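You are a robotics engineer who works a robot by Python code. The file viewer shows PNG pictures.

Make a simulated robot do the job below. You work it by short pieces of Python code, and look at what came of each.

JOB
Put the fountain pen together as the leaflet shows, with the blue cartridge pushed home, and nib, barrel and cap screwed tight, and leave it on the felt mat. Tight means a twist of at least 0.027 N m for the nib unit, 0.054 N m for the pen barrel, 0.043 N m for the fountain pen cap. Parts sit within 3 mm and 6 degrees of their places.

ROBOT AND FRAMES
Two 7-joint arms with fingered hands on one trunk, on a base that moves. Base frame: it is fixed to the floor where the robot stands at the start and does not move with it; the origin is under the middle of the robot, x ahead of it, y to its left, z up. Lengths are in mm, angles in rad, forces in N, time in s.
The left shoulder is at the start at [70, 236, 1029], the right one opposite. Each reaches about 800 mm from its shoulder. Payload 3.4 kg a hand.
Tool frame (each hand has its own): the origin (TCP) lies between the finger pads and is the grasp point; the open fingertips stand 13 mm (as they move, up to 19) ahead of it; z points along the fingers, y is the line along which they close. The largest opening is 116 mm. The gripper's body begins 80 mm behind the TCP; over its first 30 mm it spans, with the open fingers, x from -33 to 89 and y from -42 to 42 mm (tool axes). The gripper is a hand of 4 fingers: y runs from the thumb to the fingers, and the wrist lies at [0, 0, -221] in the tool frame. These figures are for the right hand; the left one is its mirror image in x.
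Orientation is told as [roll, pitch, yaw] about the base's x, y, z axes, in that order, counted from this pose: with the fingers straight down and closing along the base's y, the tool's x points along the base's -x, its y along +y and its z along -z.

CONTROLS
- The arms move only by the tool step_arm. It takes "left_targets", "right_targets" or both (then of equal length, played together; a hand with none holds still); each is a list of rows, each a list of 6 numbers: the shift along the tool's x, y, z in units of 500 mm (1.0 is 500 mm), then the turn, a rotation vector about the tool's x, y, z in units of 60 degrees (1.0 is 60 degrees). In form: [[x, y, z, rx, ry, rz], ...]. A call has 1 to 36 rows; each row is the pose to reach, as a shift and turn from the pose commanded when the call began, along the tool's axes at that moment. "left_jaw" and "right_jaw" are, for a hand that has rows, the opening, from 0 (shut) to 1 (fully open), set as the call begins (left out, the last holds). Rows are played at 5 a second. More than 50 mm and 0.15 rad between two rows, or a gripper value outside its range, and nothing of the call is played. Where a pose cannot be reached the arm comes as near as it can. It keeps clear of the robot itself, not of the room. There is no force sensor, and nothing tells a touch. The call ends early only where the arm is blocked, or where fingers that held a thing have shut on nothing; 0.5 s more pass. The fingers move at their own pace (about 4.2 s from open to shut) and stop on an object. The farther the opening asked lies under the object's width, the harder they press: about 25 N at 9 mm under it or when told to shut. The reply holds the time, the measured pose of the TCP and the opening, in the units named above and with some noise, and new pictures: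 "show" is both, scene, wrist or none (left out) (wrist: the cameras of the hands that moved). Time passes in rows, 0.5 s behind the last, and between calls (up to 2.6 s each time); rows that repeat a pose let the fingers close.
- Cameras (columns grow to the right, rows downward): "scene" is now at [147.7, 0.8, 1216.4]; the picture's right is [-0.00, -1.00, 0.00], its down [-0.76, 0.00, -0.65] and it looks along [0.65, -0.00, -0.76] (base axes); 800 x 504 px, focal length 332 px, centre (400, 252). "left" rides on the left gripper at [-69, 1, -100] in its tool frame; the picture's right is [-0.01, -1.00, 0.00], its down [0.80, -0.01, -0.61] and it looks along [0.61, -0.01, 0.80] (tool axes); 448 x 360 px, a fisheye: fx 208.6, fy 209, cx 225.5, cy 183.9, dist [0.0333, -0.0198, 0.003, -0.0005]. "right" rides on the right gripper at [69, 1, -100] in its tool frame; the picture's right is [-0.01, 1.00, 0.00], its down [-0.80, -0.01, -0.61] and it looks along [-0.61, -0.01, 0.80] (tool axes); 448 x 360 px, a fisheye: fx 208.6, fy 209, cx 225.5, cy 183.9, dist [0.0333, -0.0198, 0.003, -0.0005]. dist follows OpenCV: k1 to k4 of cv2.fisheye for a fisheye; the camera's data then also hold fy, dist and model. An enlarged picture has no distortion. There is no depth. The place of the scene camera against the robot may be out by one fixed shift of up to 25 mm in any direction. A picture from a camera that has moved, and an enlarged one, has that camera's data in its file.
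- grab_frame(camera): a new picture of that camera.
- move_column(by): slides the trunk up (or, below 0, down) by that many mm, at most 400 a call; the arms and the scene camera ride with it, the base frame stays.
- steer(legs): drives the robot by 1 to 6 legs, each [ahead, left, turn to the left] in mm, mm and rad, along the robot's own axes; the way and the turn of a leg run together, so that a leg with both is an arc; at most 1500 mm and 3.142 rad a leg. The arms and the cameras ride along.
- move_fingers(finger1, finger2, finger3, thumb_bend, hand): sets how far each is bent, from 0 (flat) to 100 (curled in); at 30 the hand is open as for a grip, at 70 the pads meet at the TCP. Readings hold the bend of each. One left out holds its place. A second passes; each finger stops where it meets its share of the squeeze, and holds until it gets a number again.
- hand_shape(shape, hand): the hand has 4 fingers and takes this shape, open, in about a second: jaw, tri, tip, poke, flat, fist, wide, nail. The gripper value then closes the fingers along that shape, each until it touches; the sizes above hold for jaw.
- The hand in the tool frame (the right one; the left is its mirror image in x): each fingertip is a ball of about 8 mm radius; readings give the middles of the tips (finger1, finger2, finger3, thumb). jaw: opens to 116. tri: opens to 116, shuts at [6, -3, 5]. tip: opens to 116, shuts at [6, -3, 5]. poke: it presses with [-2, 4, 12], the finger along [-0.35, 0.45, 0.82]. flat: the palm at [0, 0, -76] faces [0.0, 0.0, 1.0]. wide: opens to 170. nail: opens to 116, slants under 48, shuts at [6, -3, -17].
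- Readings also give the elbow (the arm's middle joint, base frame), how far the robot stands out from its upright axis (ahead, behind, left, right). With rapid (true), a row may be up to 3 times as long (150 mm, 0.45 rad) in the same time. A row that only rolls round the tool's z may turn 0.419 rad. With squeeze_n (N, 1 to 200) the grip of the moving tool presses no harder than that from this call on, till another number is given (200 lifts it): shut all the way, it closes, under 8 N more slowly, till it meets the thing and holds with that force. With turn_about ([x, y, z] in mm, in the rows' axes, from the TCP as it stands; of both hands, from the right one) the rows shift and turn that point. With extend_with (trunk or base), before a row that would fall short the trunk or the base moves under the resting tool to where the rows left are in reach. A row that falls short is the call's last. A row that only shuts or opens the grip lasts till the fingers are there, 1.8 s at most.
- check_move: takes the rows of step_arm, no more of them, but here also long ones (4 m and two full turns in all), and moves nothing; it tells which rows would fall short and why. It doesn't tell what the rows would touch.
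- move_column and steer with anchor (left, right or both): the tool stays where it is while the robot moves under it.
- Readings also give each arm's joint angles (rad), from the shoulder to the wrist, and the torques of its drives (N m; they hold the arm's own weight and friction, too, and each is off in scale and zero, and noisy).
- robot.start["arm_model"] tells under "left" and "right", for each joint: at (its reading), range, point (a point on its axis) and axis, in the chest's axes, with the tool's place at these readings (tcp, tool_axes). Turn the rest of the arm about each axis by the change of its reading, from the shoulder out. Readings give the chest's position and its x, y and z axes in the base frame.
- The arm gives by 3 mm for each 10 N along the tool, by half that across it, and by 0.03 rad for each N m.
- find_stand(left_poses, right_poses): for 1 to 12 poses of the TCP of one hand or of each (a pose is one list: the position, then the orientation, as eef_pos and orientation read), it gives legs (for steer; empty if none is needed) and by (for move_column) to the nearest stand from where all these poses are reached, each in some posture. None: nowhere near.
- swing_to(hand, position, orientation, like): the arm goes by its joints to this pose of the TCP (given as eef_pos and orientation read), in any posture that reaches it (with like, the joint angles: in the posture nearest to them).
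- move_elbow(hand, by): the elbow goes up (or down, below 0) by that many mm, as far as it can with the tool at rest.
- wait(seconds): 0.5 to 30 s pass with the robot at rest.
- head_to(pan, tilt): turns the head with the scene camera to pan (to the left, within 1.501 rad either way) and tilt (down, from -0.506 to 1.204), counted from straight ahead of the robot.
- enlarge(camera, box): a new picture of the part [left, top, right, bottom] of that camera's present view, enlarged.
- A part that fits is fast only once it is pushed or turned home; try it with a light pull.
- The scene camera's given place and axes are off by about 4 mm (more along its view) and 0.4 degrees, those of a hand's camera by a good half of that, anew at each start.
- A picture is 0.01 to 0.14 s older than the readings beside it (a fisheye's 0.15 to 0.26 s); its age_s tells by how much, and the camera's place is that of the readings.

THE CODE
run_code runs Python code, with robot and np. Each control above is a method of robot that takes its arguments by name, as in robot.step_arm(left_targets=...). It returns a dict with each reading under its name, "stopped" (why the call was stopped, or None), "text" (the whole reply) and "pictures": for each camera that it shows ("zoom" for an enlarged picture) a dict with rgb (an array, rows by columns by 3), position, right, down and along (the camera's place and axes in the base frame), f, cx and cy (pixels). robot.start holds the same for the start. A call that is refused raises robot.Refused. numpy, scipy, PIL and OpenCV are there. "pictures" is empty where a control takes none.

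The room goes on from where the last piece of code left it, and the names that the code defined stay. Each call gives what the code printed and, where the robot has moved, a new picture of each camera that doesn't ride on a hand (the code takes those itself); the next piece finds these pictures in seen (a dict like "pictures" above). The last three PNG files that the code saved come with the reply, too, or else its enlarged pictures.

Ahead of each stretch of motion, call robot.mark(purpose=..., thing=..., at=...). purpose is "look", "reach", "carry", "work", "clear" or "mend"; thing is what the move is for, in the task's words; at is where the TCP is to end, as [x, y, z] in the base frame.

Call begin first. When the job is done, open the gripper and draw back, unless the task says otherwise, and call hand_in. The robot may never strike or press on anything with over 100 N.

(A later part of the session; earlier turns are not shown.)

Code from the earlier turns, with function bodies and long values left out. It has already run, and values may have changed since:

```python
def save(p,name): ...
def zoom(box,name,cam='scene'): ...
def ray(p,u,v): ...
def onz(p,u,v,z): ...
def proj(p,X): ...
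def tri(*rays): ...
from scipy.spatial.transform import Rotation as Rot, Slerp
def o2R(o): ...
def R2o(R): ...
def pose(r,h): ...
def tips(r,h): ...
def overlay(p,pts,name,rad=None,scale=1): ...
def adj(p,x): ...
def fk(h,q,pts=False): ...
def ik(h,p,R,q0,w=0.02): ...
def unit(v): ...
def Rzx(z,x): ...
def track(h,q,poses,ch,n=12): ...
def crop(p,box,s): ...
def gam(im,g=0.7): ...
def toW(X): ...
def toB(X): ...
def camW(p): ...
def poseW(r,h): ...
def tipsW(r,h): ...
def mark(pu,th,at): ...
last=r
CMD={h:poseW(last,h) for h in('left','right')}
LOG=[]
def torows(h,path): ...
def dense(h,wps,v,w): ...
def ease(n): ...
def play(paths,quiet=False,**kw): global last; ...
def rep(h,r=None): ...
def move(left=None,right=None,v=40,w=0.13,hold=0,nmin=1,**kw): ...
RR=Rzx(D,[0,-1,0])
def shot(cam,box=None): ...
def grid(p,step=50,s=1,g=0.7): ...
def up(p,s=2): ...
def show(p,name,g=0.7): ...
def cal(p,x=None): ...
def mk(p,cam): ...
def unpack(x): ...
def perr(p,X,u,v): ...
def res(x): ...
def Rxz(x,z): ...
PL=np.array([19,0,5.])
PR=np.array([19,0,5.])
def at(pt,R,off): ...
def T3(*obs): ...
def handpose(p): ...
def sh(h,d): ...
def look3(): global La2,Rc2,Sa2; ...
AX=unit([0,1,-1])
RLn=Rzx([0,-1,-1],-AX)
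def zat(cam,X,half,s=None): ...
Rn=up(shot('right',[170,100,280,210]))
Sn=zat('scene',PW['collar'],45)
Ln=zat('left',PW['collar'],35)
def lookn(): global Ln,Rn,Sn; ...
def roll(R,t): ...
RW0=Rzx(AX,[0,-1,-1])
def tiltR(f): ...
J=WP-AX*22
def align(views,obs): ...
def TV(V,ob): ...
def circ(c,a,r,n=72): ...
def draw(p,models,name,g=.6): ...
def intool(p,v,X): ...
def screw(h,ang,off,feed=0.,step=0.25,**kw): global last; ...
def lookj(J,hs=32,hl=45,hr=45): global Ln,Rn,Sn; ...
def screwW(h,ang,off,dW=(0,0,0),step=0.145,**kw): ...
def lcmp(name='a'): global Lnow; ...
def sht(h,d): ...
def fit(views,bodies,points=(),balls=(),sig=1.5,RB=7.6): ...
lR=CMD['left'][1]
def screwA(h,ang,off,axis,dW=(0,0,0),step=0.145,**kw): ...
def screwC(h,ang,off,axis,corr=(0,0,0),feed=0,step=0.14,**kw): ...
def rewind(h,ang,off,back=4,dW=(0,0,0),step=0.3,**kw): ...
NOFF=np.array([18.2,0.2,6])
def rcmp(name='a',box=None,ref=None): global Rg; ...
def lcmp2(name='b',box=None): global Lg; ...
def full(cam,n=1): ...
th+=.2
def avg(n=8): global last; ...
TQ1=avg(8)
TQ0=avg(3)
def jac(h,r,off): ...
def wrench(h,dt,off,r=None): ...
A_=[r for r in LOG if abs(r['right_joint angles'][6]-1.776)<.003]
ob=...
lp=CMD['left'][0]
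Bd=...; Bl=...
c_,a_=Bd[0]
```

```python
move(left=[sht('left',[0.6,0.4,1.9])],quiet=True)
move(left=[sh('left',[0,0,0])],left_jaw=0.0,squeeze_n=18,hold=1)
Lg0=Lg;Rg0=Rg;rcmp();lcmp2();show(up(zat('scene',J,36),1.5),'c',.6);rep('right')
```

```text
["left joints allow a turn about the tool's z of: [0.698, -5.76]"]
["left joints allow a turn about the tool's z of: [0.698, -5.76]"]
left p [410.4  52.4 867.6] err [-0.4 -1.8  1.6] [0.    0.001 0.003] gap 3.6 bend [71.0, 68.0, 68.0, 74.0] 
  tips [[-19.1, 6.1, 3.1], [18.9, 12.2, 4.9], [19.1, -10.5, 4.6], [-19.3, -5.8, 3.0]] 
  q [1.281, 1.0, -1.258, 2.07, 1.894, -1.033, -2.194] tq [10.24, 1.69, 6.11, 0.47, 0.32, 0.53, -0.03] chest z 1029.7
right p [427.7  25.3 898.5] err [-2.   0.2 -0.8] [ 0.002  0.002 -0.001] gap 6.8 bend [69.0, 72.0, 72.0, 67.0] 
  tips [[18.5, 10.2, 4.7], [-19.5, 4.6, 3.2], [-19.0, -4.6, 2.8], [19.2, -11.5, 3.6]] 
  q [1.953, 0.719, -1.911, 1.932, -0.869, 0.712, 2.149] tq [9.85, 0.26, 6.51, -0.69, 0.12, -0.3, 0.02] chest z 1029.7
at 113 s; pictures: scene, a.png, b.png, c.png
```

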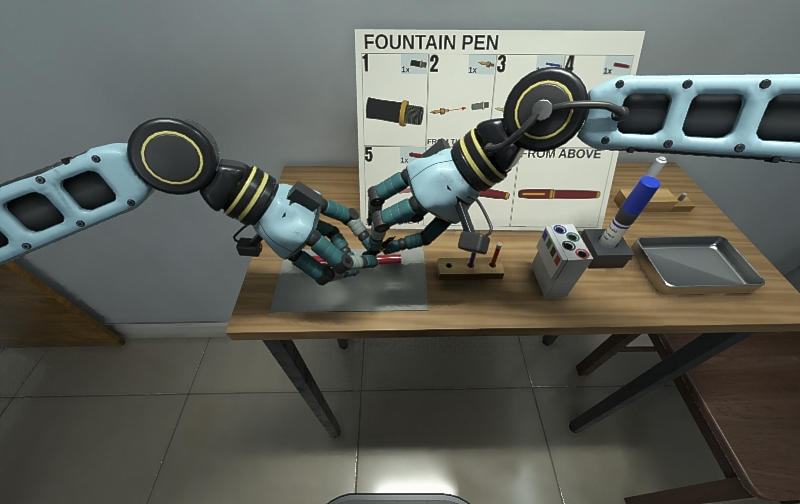

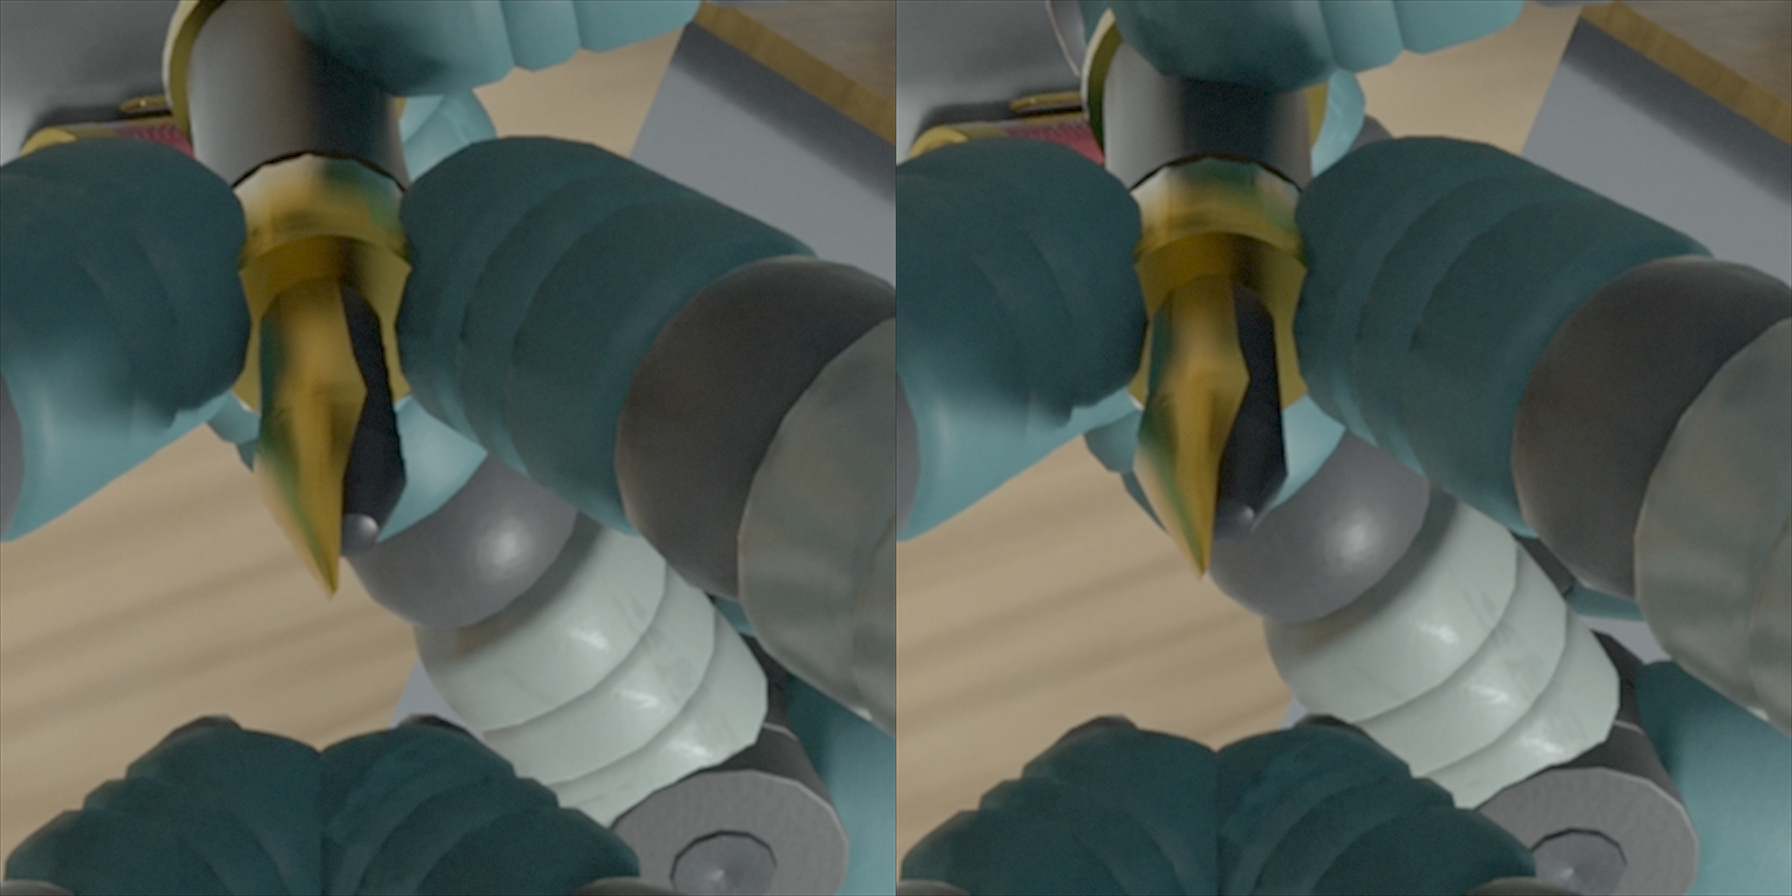

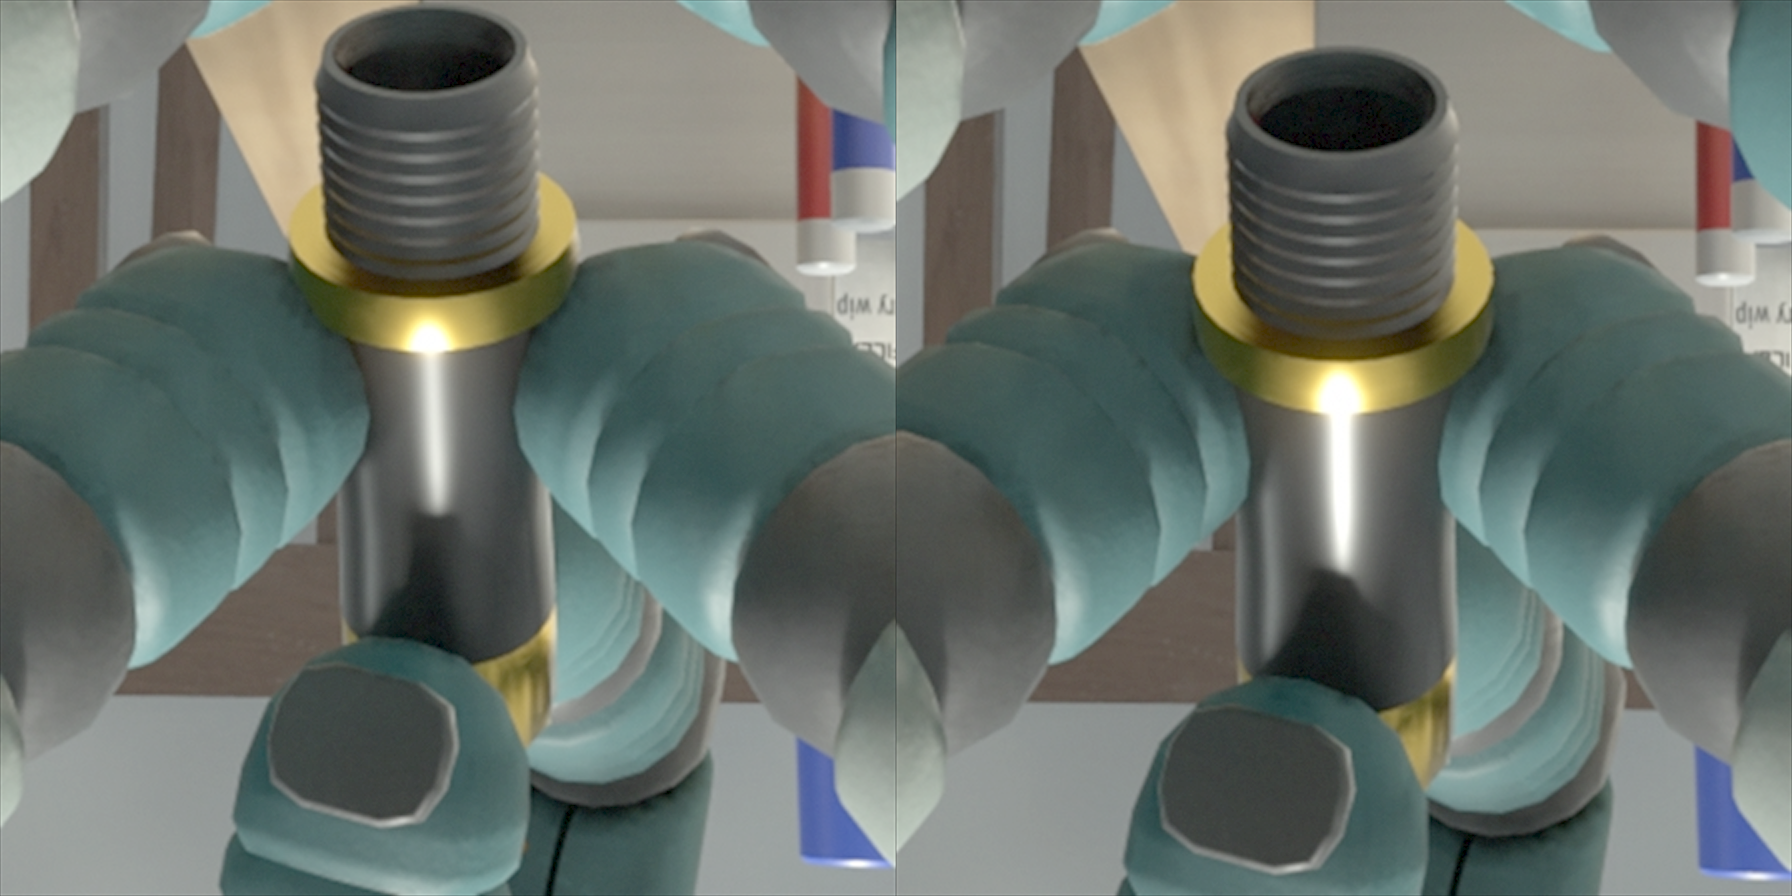

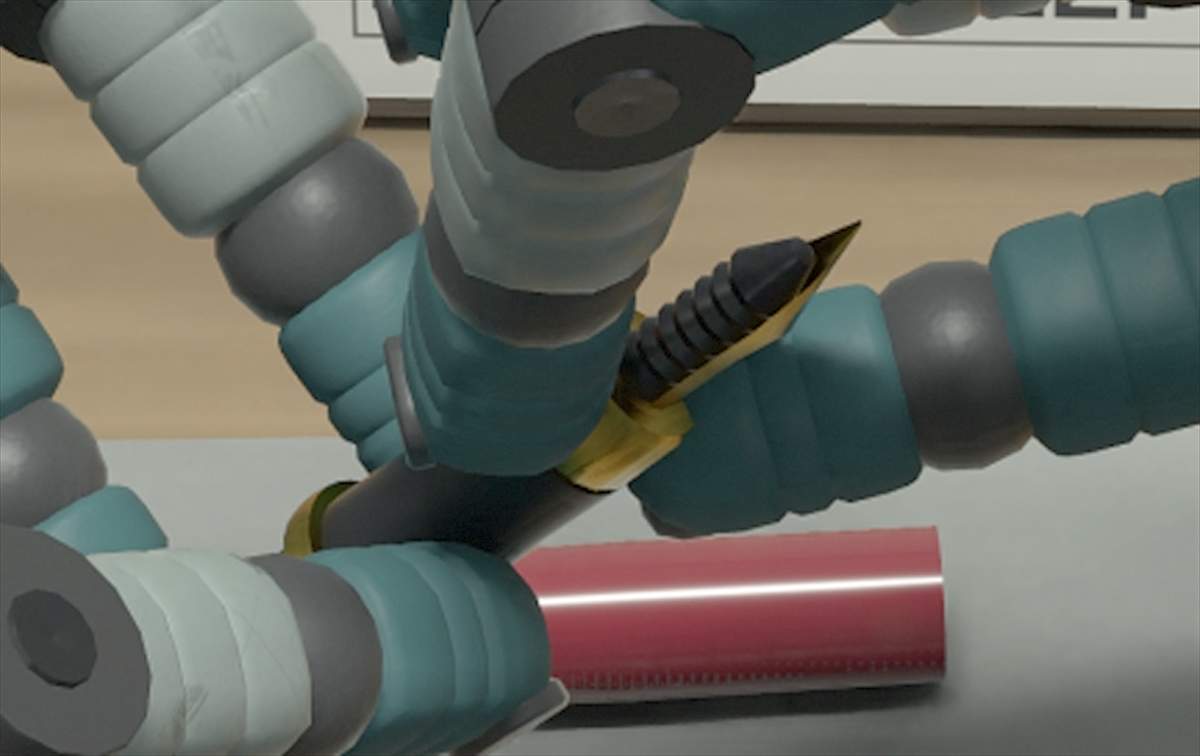

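```python
mark('clear','nib unit',CMD['right'][0]-AX*40)
last=robot.move_fingers(hand='left',finger1=48,thumb_bend=48);LOG.append(last);rep('left');rep('right');print(last['left_shape'])
Lg0=Lg;lcmp2()
```

```text
left p [410.4  52.5 867.7] err [-0.4 -1.7  1.7] [0.    0.001 0.003] gap 52.7 bend [56.0, 67.0, 67.0, 48.0] 
  tips [[-19.5, 28.4, 4.5], [18.9, 12.2, 4.9], [19.1, -11.8, 4.9], [-19.1, -39.6, 4.6]] 
  q [1.281, 1.002, -1.258, 2.07, 1.894, -1.033, -2.196] tq [9.73, 1.4, 6.1, 0.32, 0.29, 0.52, -0.01] chest z 1029.7
right p [427.7  25.2 898.4] err [-2.   0.1 -0.9] [ 0.001  0.001 -0.002] gap 6.8 bend [69.0, 72.0, 72.0, 67.0] 
  tips [[18.5, 10.2, 4.7], [-19.5, 4.6, 3.2], [-19.0, -4.6, 2.8], [19.2, -11.5, 3.6]] 
  q [1.953, 0.719, -1.911, 1.932, -0.869, 0.712, 2.149] tq [10.19, -0.3, 6.51, -0.65, 0.19, -0.37, 0.06] chest z 1029.7
fingers
at 114 s; pictures: scene, b.png
```

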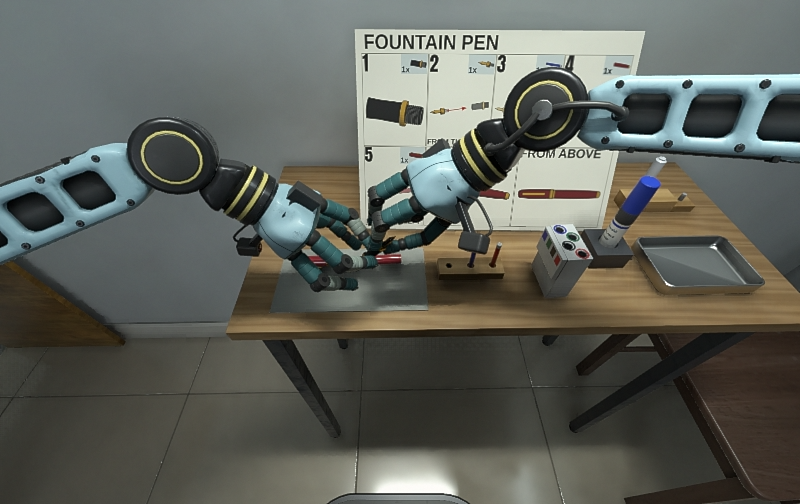

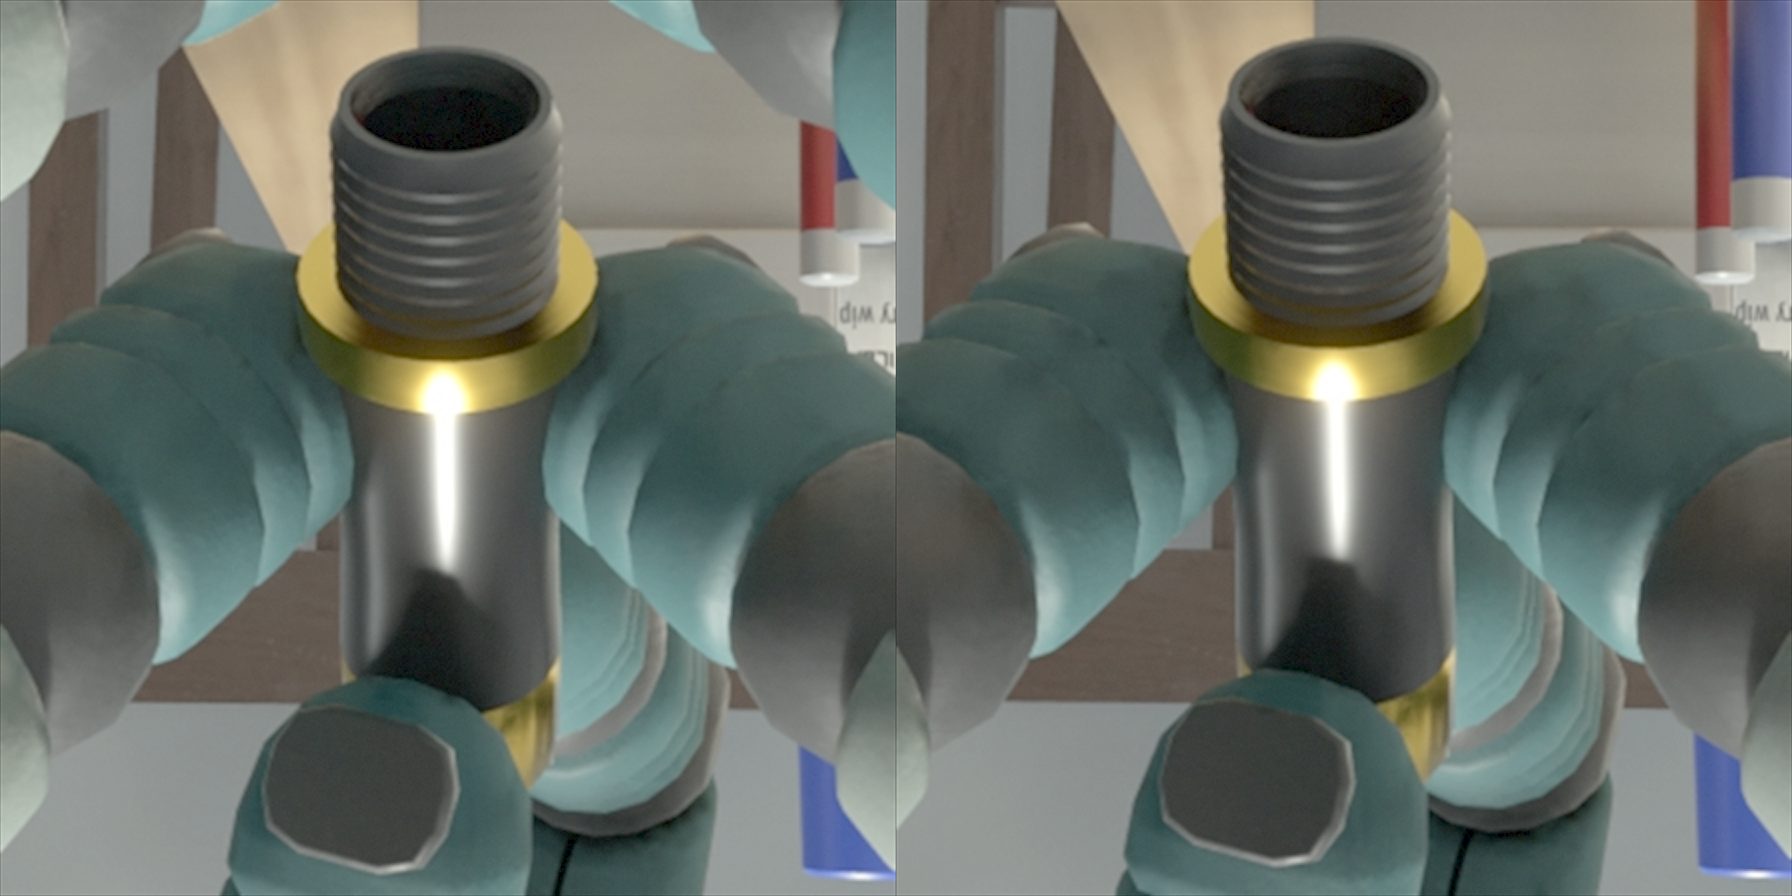

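```python
last=robot.move_fingers(hand='left',finger1=48,thumb_bend=48,finger2=72,finger3=72);LOG.append(last);rep('left');rep('right')
lcmp2()
```

```text
left p [410.4  52.5 867.7] err [-0.4 -1.7  1.7] [0.    0.001 0.003] gap 64.4 bend [48.0, 67.0, 67.0, 48.0] 
  tips [[-19.3, 38.2, 4.9], [18.9, 12.2, 4.9], [19.1, -11.8, 4.9], [-19.1, -39.6, 4.6]] 
  q [1.281, 1.002, -1.258, 2.07, 1.894, -1.033, -2.194] tq [9.9, 1.22, 6.16, 0.3, 0.28, 0.52, 0.01] chest z 1029.7
right p [427.7  25.2 898.4] err [-2.   0.1 -0.9] [ 0.001  0.001 -0.002] gap 6.8 bend [69.0, 72.0, 72.0, 67.0] 
  tips [[18.5, 10.2, 4.7], [-19.5, 4.6, 3.2], [-19.0, -4.6, 2.8], [19.2, -11.5, 3.6]] 
  q [1.953, 0.719, -1.911, 1.932, -0.869, 0.712, 2.149] tq [10.09, -0.02, 6.25, -0.85, 0.21, -0.35, 0.04] chest z 1029.7
at 115 s; pictures: scene, b.png
```

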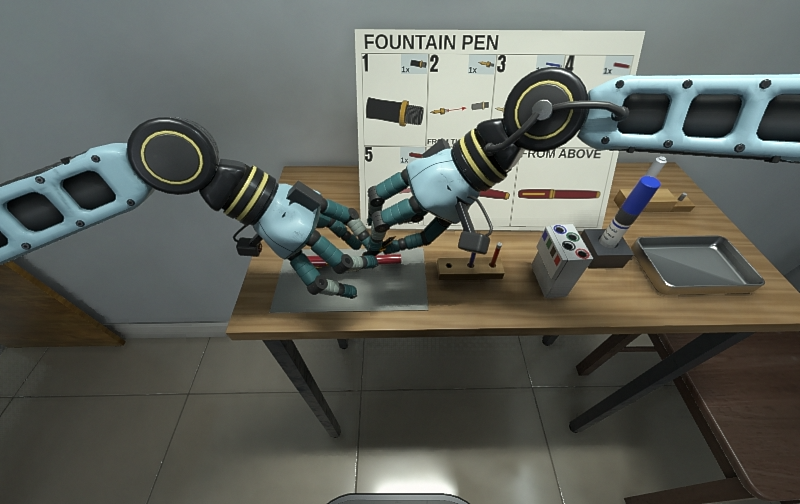

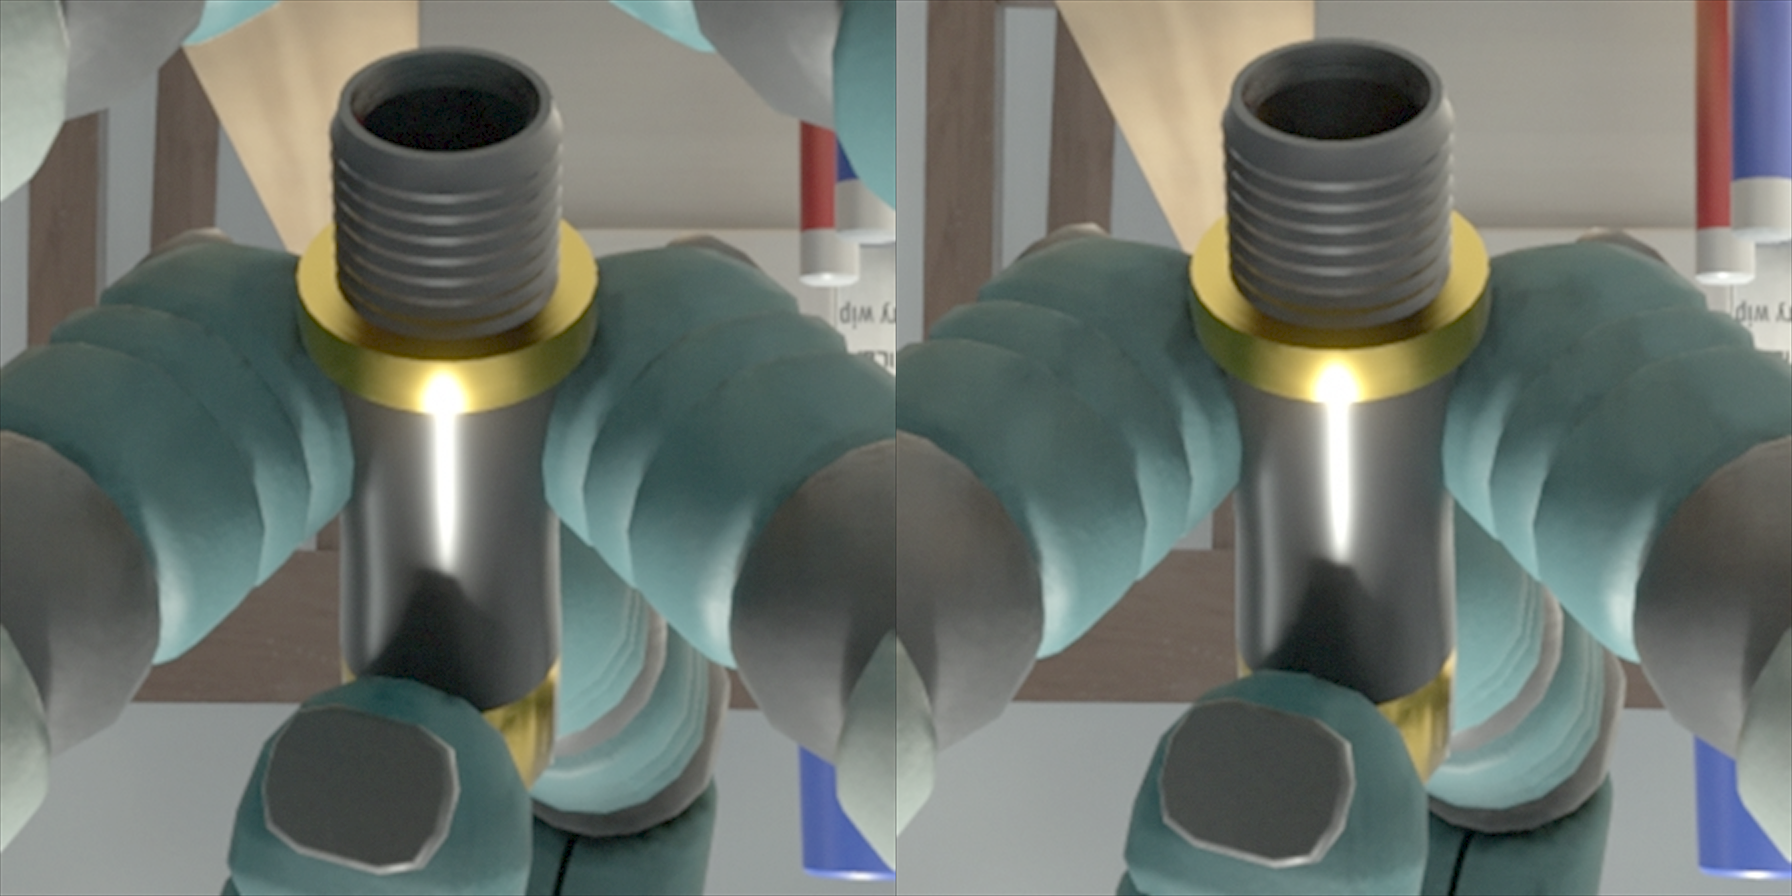

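```python
move(right=[sh('right',[0,0,0])],right_jaw=0.2,quiet=True)
pl=CMD['left'][0]+CMD['left'][1]@PL;pr=CMD['right'][0]+CMD['right'][1]@PR
gc=at([458.8,-110.2,837],RR,PR)
WP2=np.array([410,55,862.]);RLt=Rzx([0,-1,-1],AX)
mark('reach','blue cartridge',gc[0])
fr,_=dense('right',[at(pr-AX*40,roll(CMD['right'][1],-0.2),PR),at([440,-70,905],roll(tiltR(.4),0.45),PR),at([458.8,-110.2,868],RR,PR),gc],14,0.14)
fl,_=dense('left',[at((pl+WP2)/2,roll(RLn,-np.pi/2),PL),at(WP2,RLt,PL)],20,0.14)
n=27;tl=np.r_[np.zeros(3),ease(24)]
play({'right':[fr(t) for t in ease(n)],'left':[fl(t) for t in tl]})
Rn=up(shot('right',[170,70,280,190]));Sn=zat('scene',[457,-110,825],45);Lg0=Lg;show(Rn,'a',.6);show(Sn,'c',.6);lcmp2()
```

```text
["right joints allow a turn about the tool's z of: [1.745, -5.411]"]
["left joints allow a turn about the tool's z of: [4.014, -2.618]", "right joints allow a turn about the tool's z of: [2.094, -4.014]"]
right p [458.3 -90.2 842.2] err [-0.5  1.   0.2] [-0.004  0.001  0.004] gap 23.3 bend [62.0, 62.0, 62.0, 62.0] 
  tips [[19.0, 19.9, 4.0], [-18.5, 18.9, 3.6], [-18.9, -19.4, 5.0], [19.2, -20.0, 4.9]] 
  q [1.997, 0.517, -1.965, 1.735, -1.232, 1.353, 1.108] tq [10.77, 0.4, 6.02, -0.88, -0.08, -0.04, 0.05] chest z 1029.6
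left p [409.1  45.4 881.6] err [-0.9  0.3  2.6] [ 0.    -0.001 -0.   ] gap 64.5 bend [48.0, 67.0, 67.0, 48.0] 
  tips [[-19.5, 39.6, 5.7], [18.9, 12.2, 4.9], [19.1, -11.8, 4.9], [-19.1, -39.6, 4.6]] 
  q [1.564, 1.002, -1.529, 2.072, 2.019, -0.932, 0.927] tq [10.12, 0.63, 6.47, -0.22, 0.19, 0.67, 0.06] chest z 1029.6
at 122 s; pictures: scene, a.png, c.png, b.png
```

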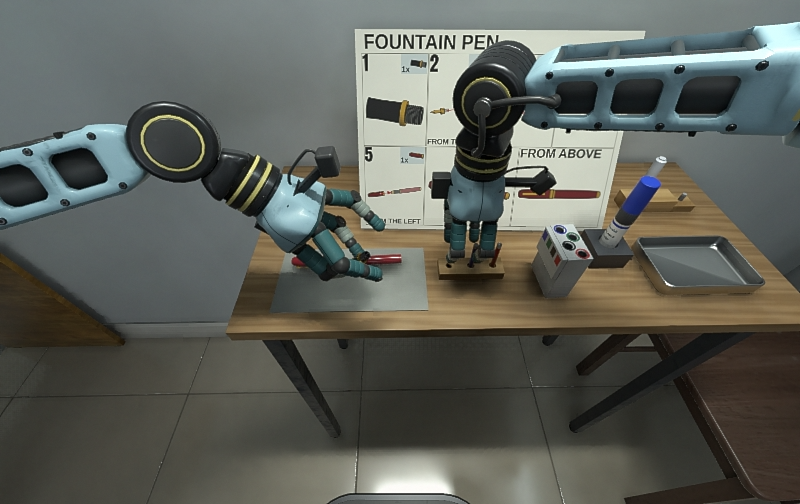

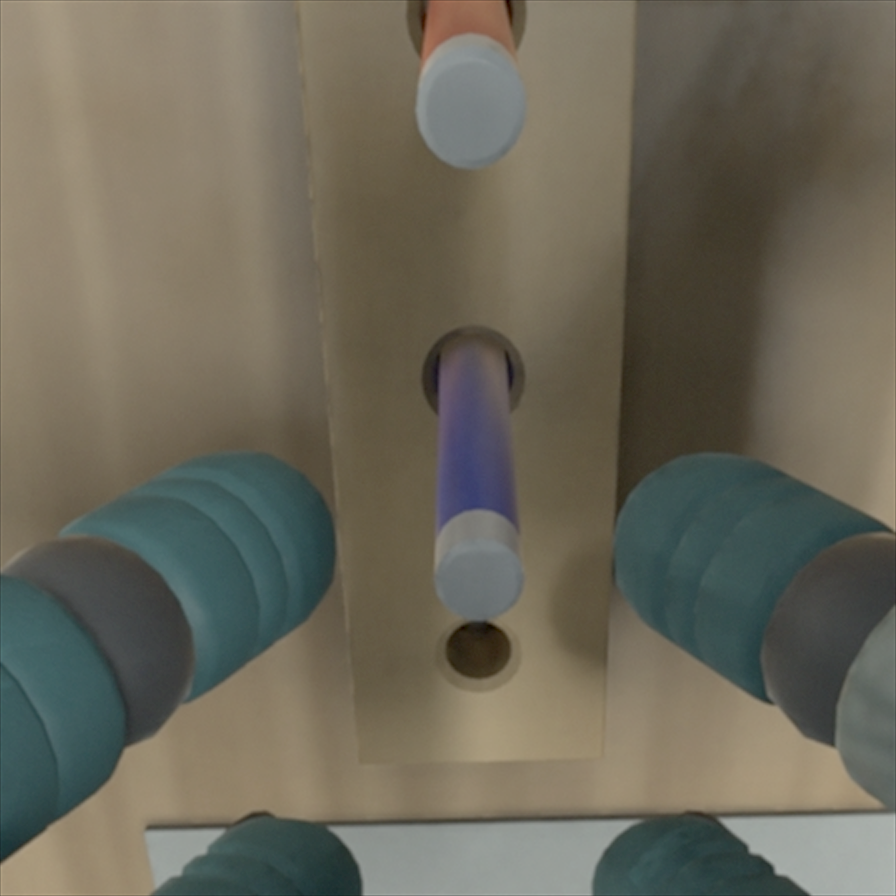

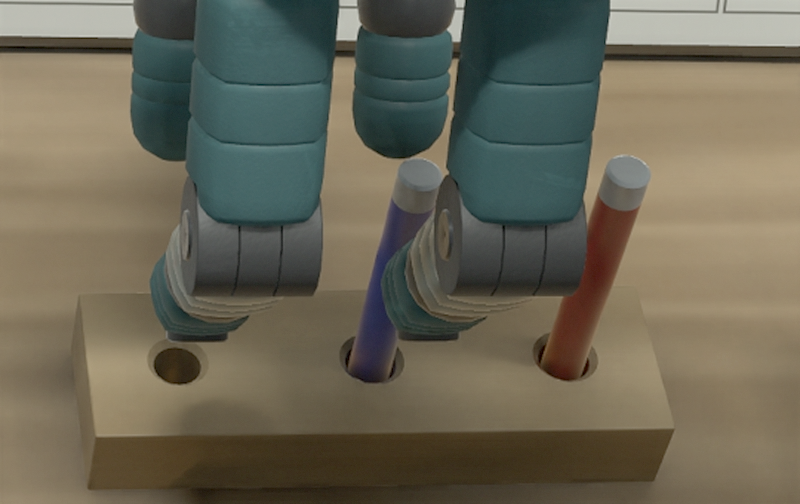

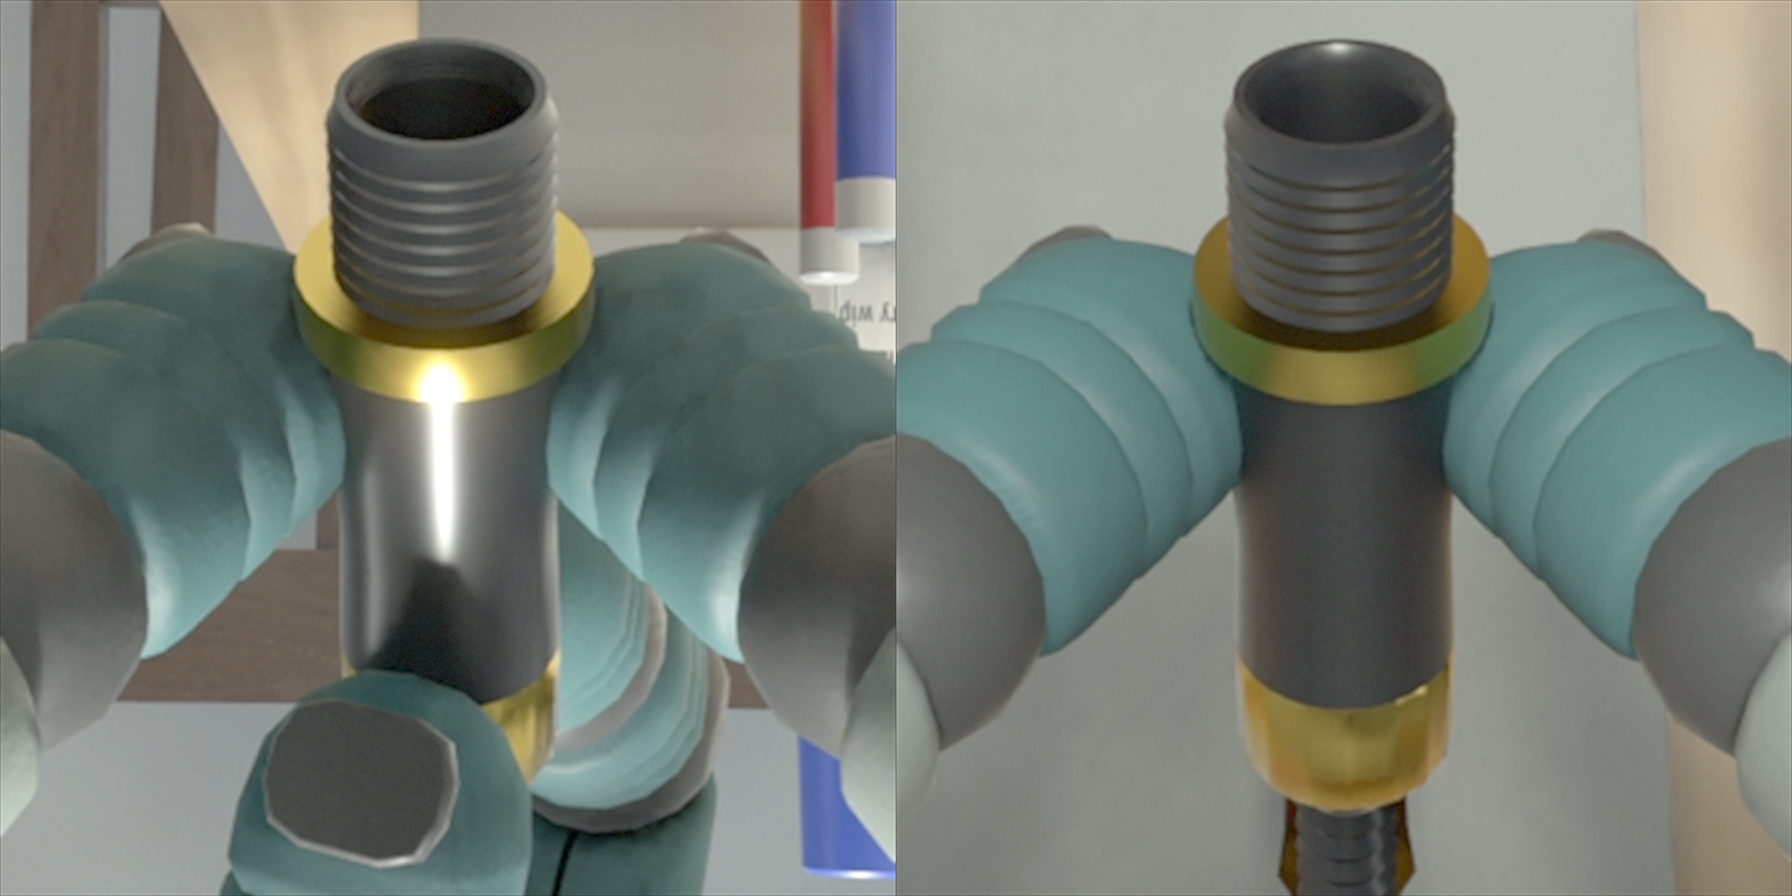

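```python
V=align([Rn,Sn],[[(479,580),(419,175)]])
top=TV(V,[(479,580),(419,175)])[0];bm=(TV(V,[(239,551),(400,113)])[0]+TV(V,[(710,550),(433,282)])[0])/2;print(top-bm,TV(V,[(473,376),(371,359)]),top)
d=top-[0,0,7]-bm
move(right=[sh('right',d)],hold=3,right_jaw=0.0,squeeze_n=12)
Rn=up(shot('right',[170,70,280,190]));show(Rn,'a',.6)
mark('carry','blue cartridge',WP2-AX*80)
move(right=[sh('right',[0,0,25])],v=7)
Rn=up(shot('right',[170,70,280,190]));Sn=zat('scene',[457,-110,835],45);show(Rn,'b',.6);show(Sn,'c',.6)
```

```text
[-0.265  0.354  5.088] (array([ 458.254, -110.151,  794.532]), array([0.02, 0.02])) [ 458.487 -109.855  843.098]
["right joints allow a turn about the tool's z of: [2.094, -4.014]"]
right p [457.8 -90.2 839.8] err [-0.7  0.6 -0.3] [-0.004 -0.     0.004] gap 1.6 bend [67.0, 70.0, 71.0, 69.0] 
  tips [[19.0, 12.8, 5.8], [-19.0, 7.8, 4.7], [-19.6, -5.9, 4.4], [18.0, -9.5, 5.1]] 
  q [1.991, 0.515, -1.967, 1.737, -1.236, 1.347, 1.11] tq [10.77, 0.26, 6.13, -0.87, -0.02, 0.0, 0.06] chest z 1029.6
["right joints allow a turn about the tool's z of: [2.269, -4.014]"]
right p [458.3 -90.8 865. ] err [-0.2  0.  -0.1] [-0.004 -0.     0.004] gap 1.6 bend [68.0, 71.0, 72.0, 72.0] 
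  tips [[19.0, 11.1, 4.1], [-18.6, 7.5, 4.2], [-19.0, -3.5, 4.2], [19.5, -7.4, 3.6]] 
  q [2.028, 0.522, -1.936, 1.726, -1.201, 1.4, 1.098] tq [11.74, -0.26, 6.46, -1.32, 0.03, 0.1, 0.03] chest z 1029.6
at 125 s; pictures: scene, a.png, b.png, c.png
```

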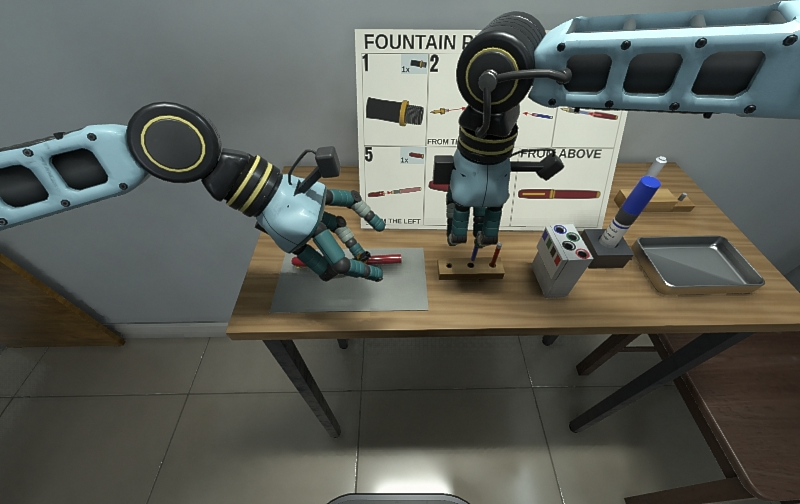

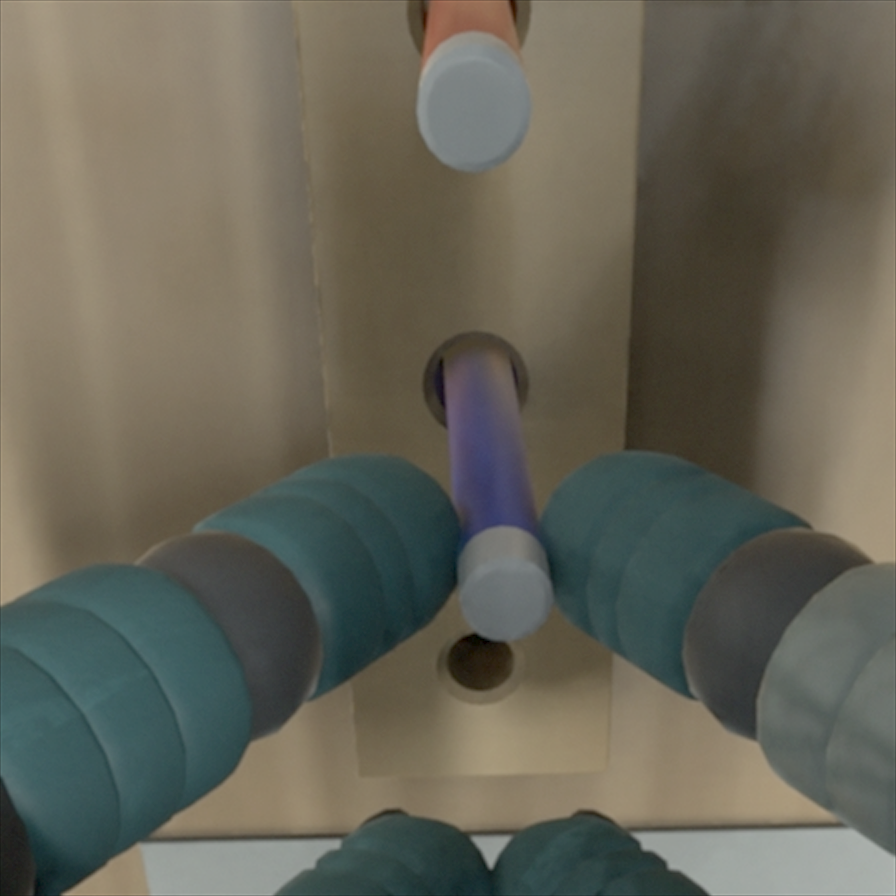

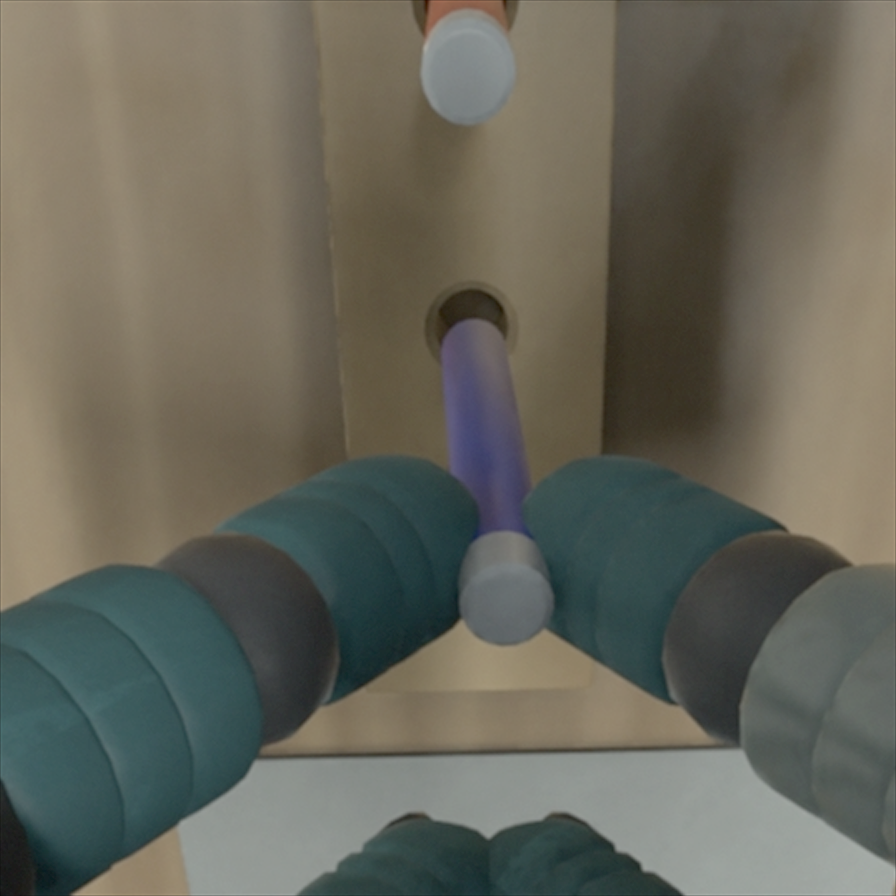

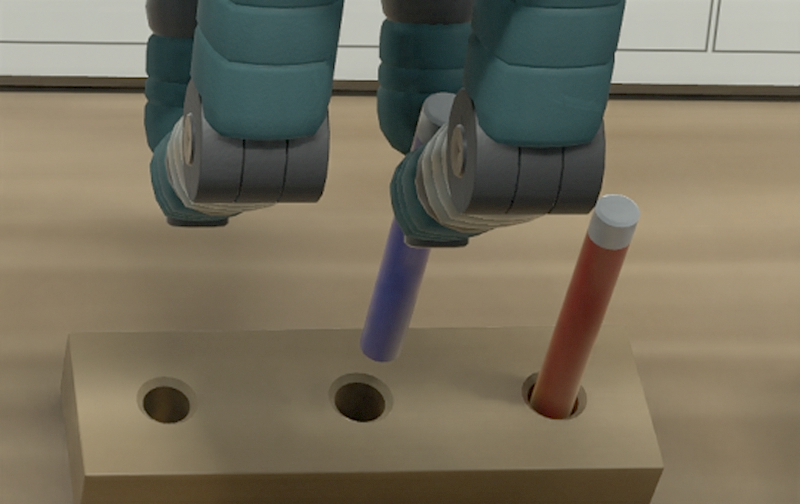

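```python
move(right=[at([445,-85,900],tiltR(.4),PR),at(WP2-AX*112,RW0,PR),at(WP2-AX*84,RW0,PR)],v=18,w=0.12)
J=WP2-AX*35
def look(J,hs=45,hl=70,hr=55,dl=0):
    global Rn,Sn,Ln
    Rn=zat('right',J,hr);Sn=up(zat('scene',J,hs),1.5);Ln=zat('left',J+AX*dl,hl)
    show(Rn,'a',.6);show(Sn,'b',.6);show(Ln,'c',.6)
look(J,50,95,55)
```

```text
["right joints allow a turn about the tool's z of: [2.793, -4.189]"]
right p [409.7   4.5 938. ] err [-0.3 -1.  -0.4] [0.004 0.    0.001] gap 1.4 bend [69.0, 71.0, 72.0, 72.0] 
  tips [[18.9, 10.2, 4.4], [-18.6, 7.5, 4.2], [-19.0, -3.5, 4.2], [18.3, -6.1, 4.4]] 
  q [1.885, 0.843, -1.7, 2.016, -0.963, 0.869, 1.025] tq [9.23, -0.77, 6.57, -0.87, 0.16, -0.43, 0.06] chest z 1027.7
at 127 s; pictures: scene, a.png, b.png, c.png
```

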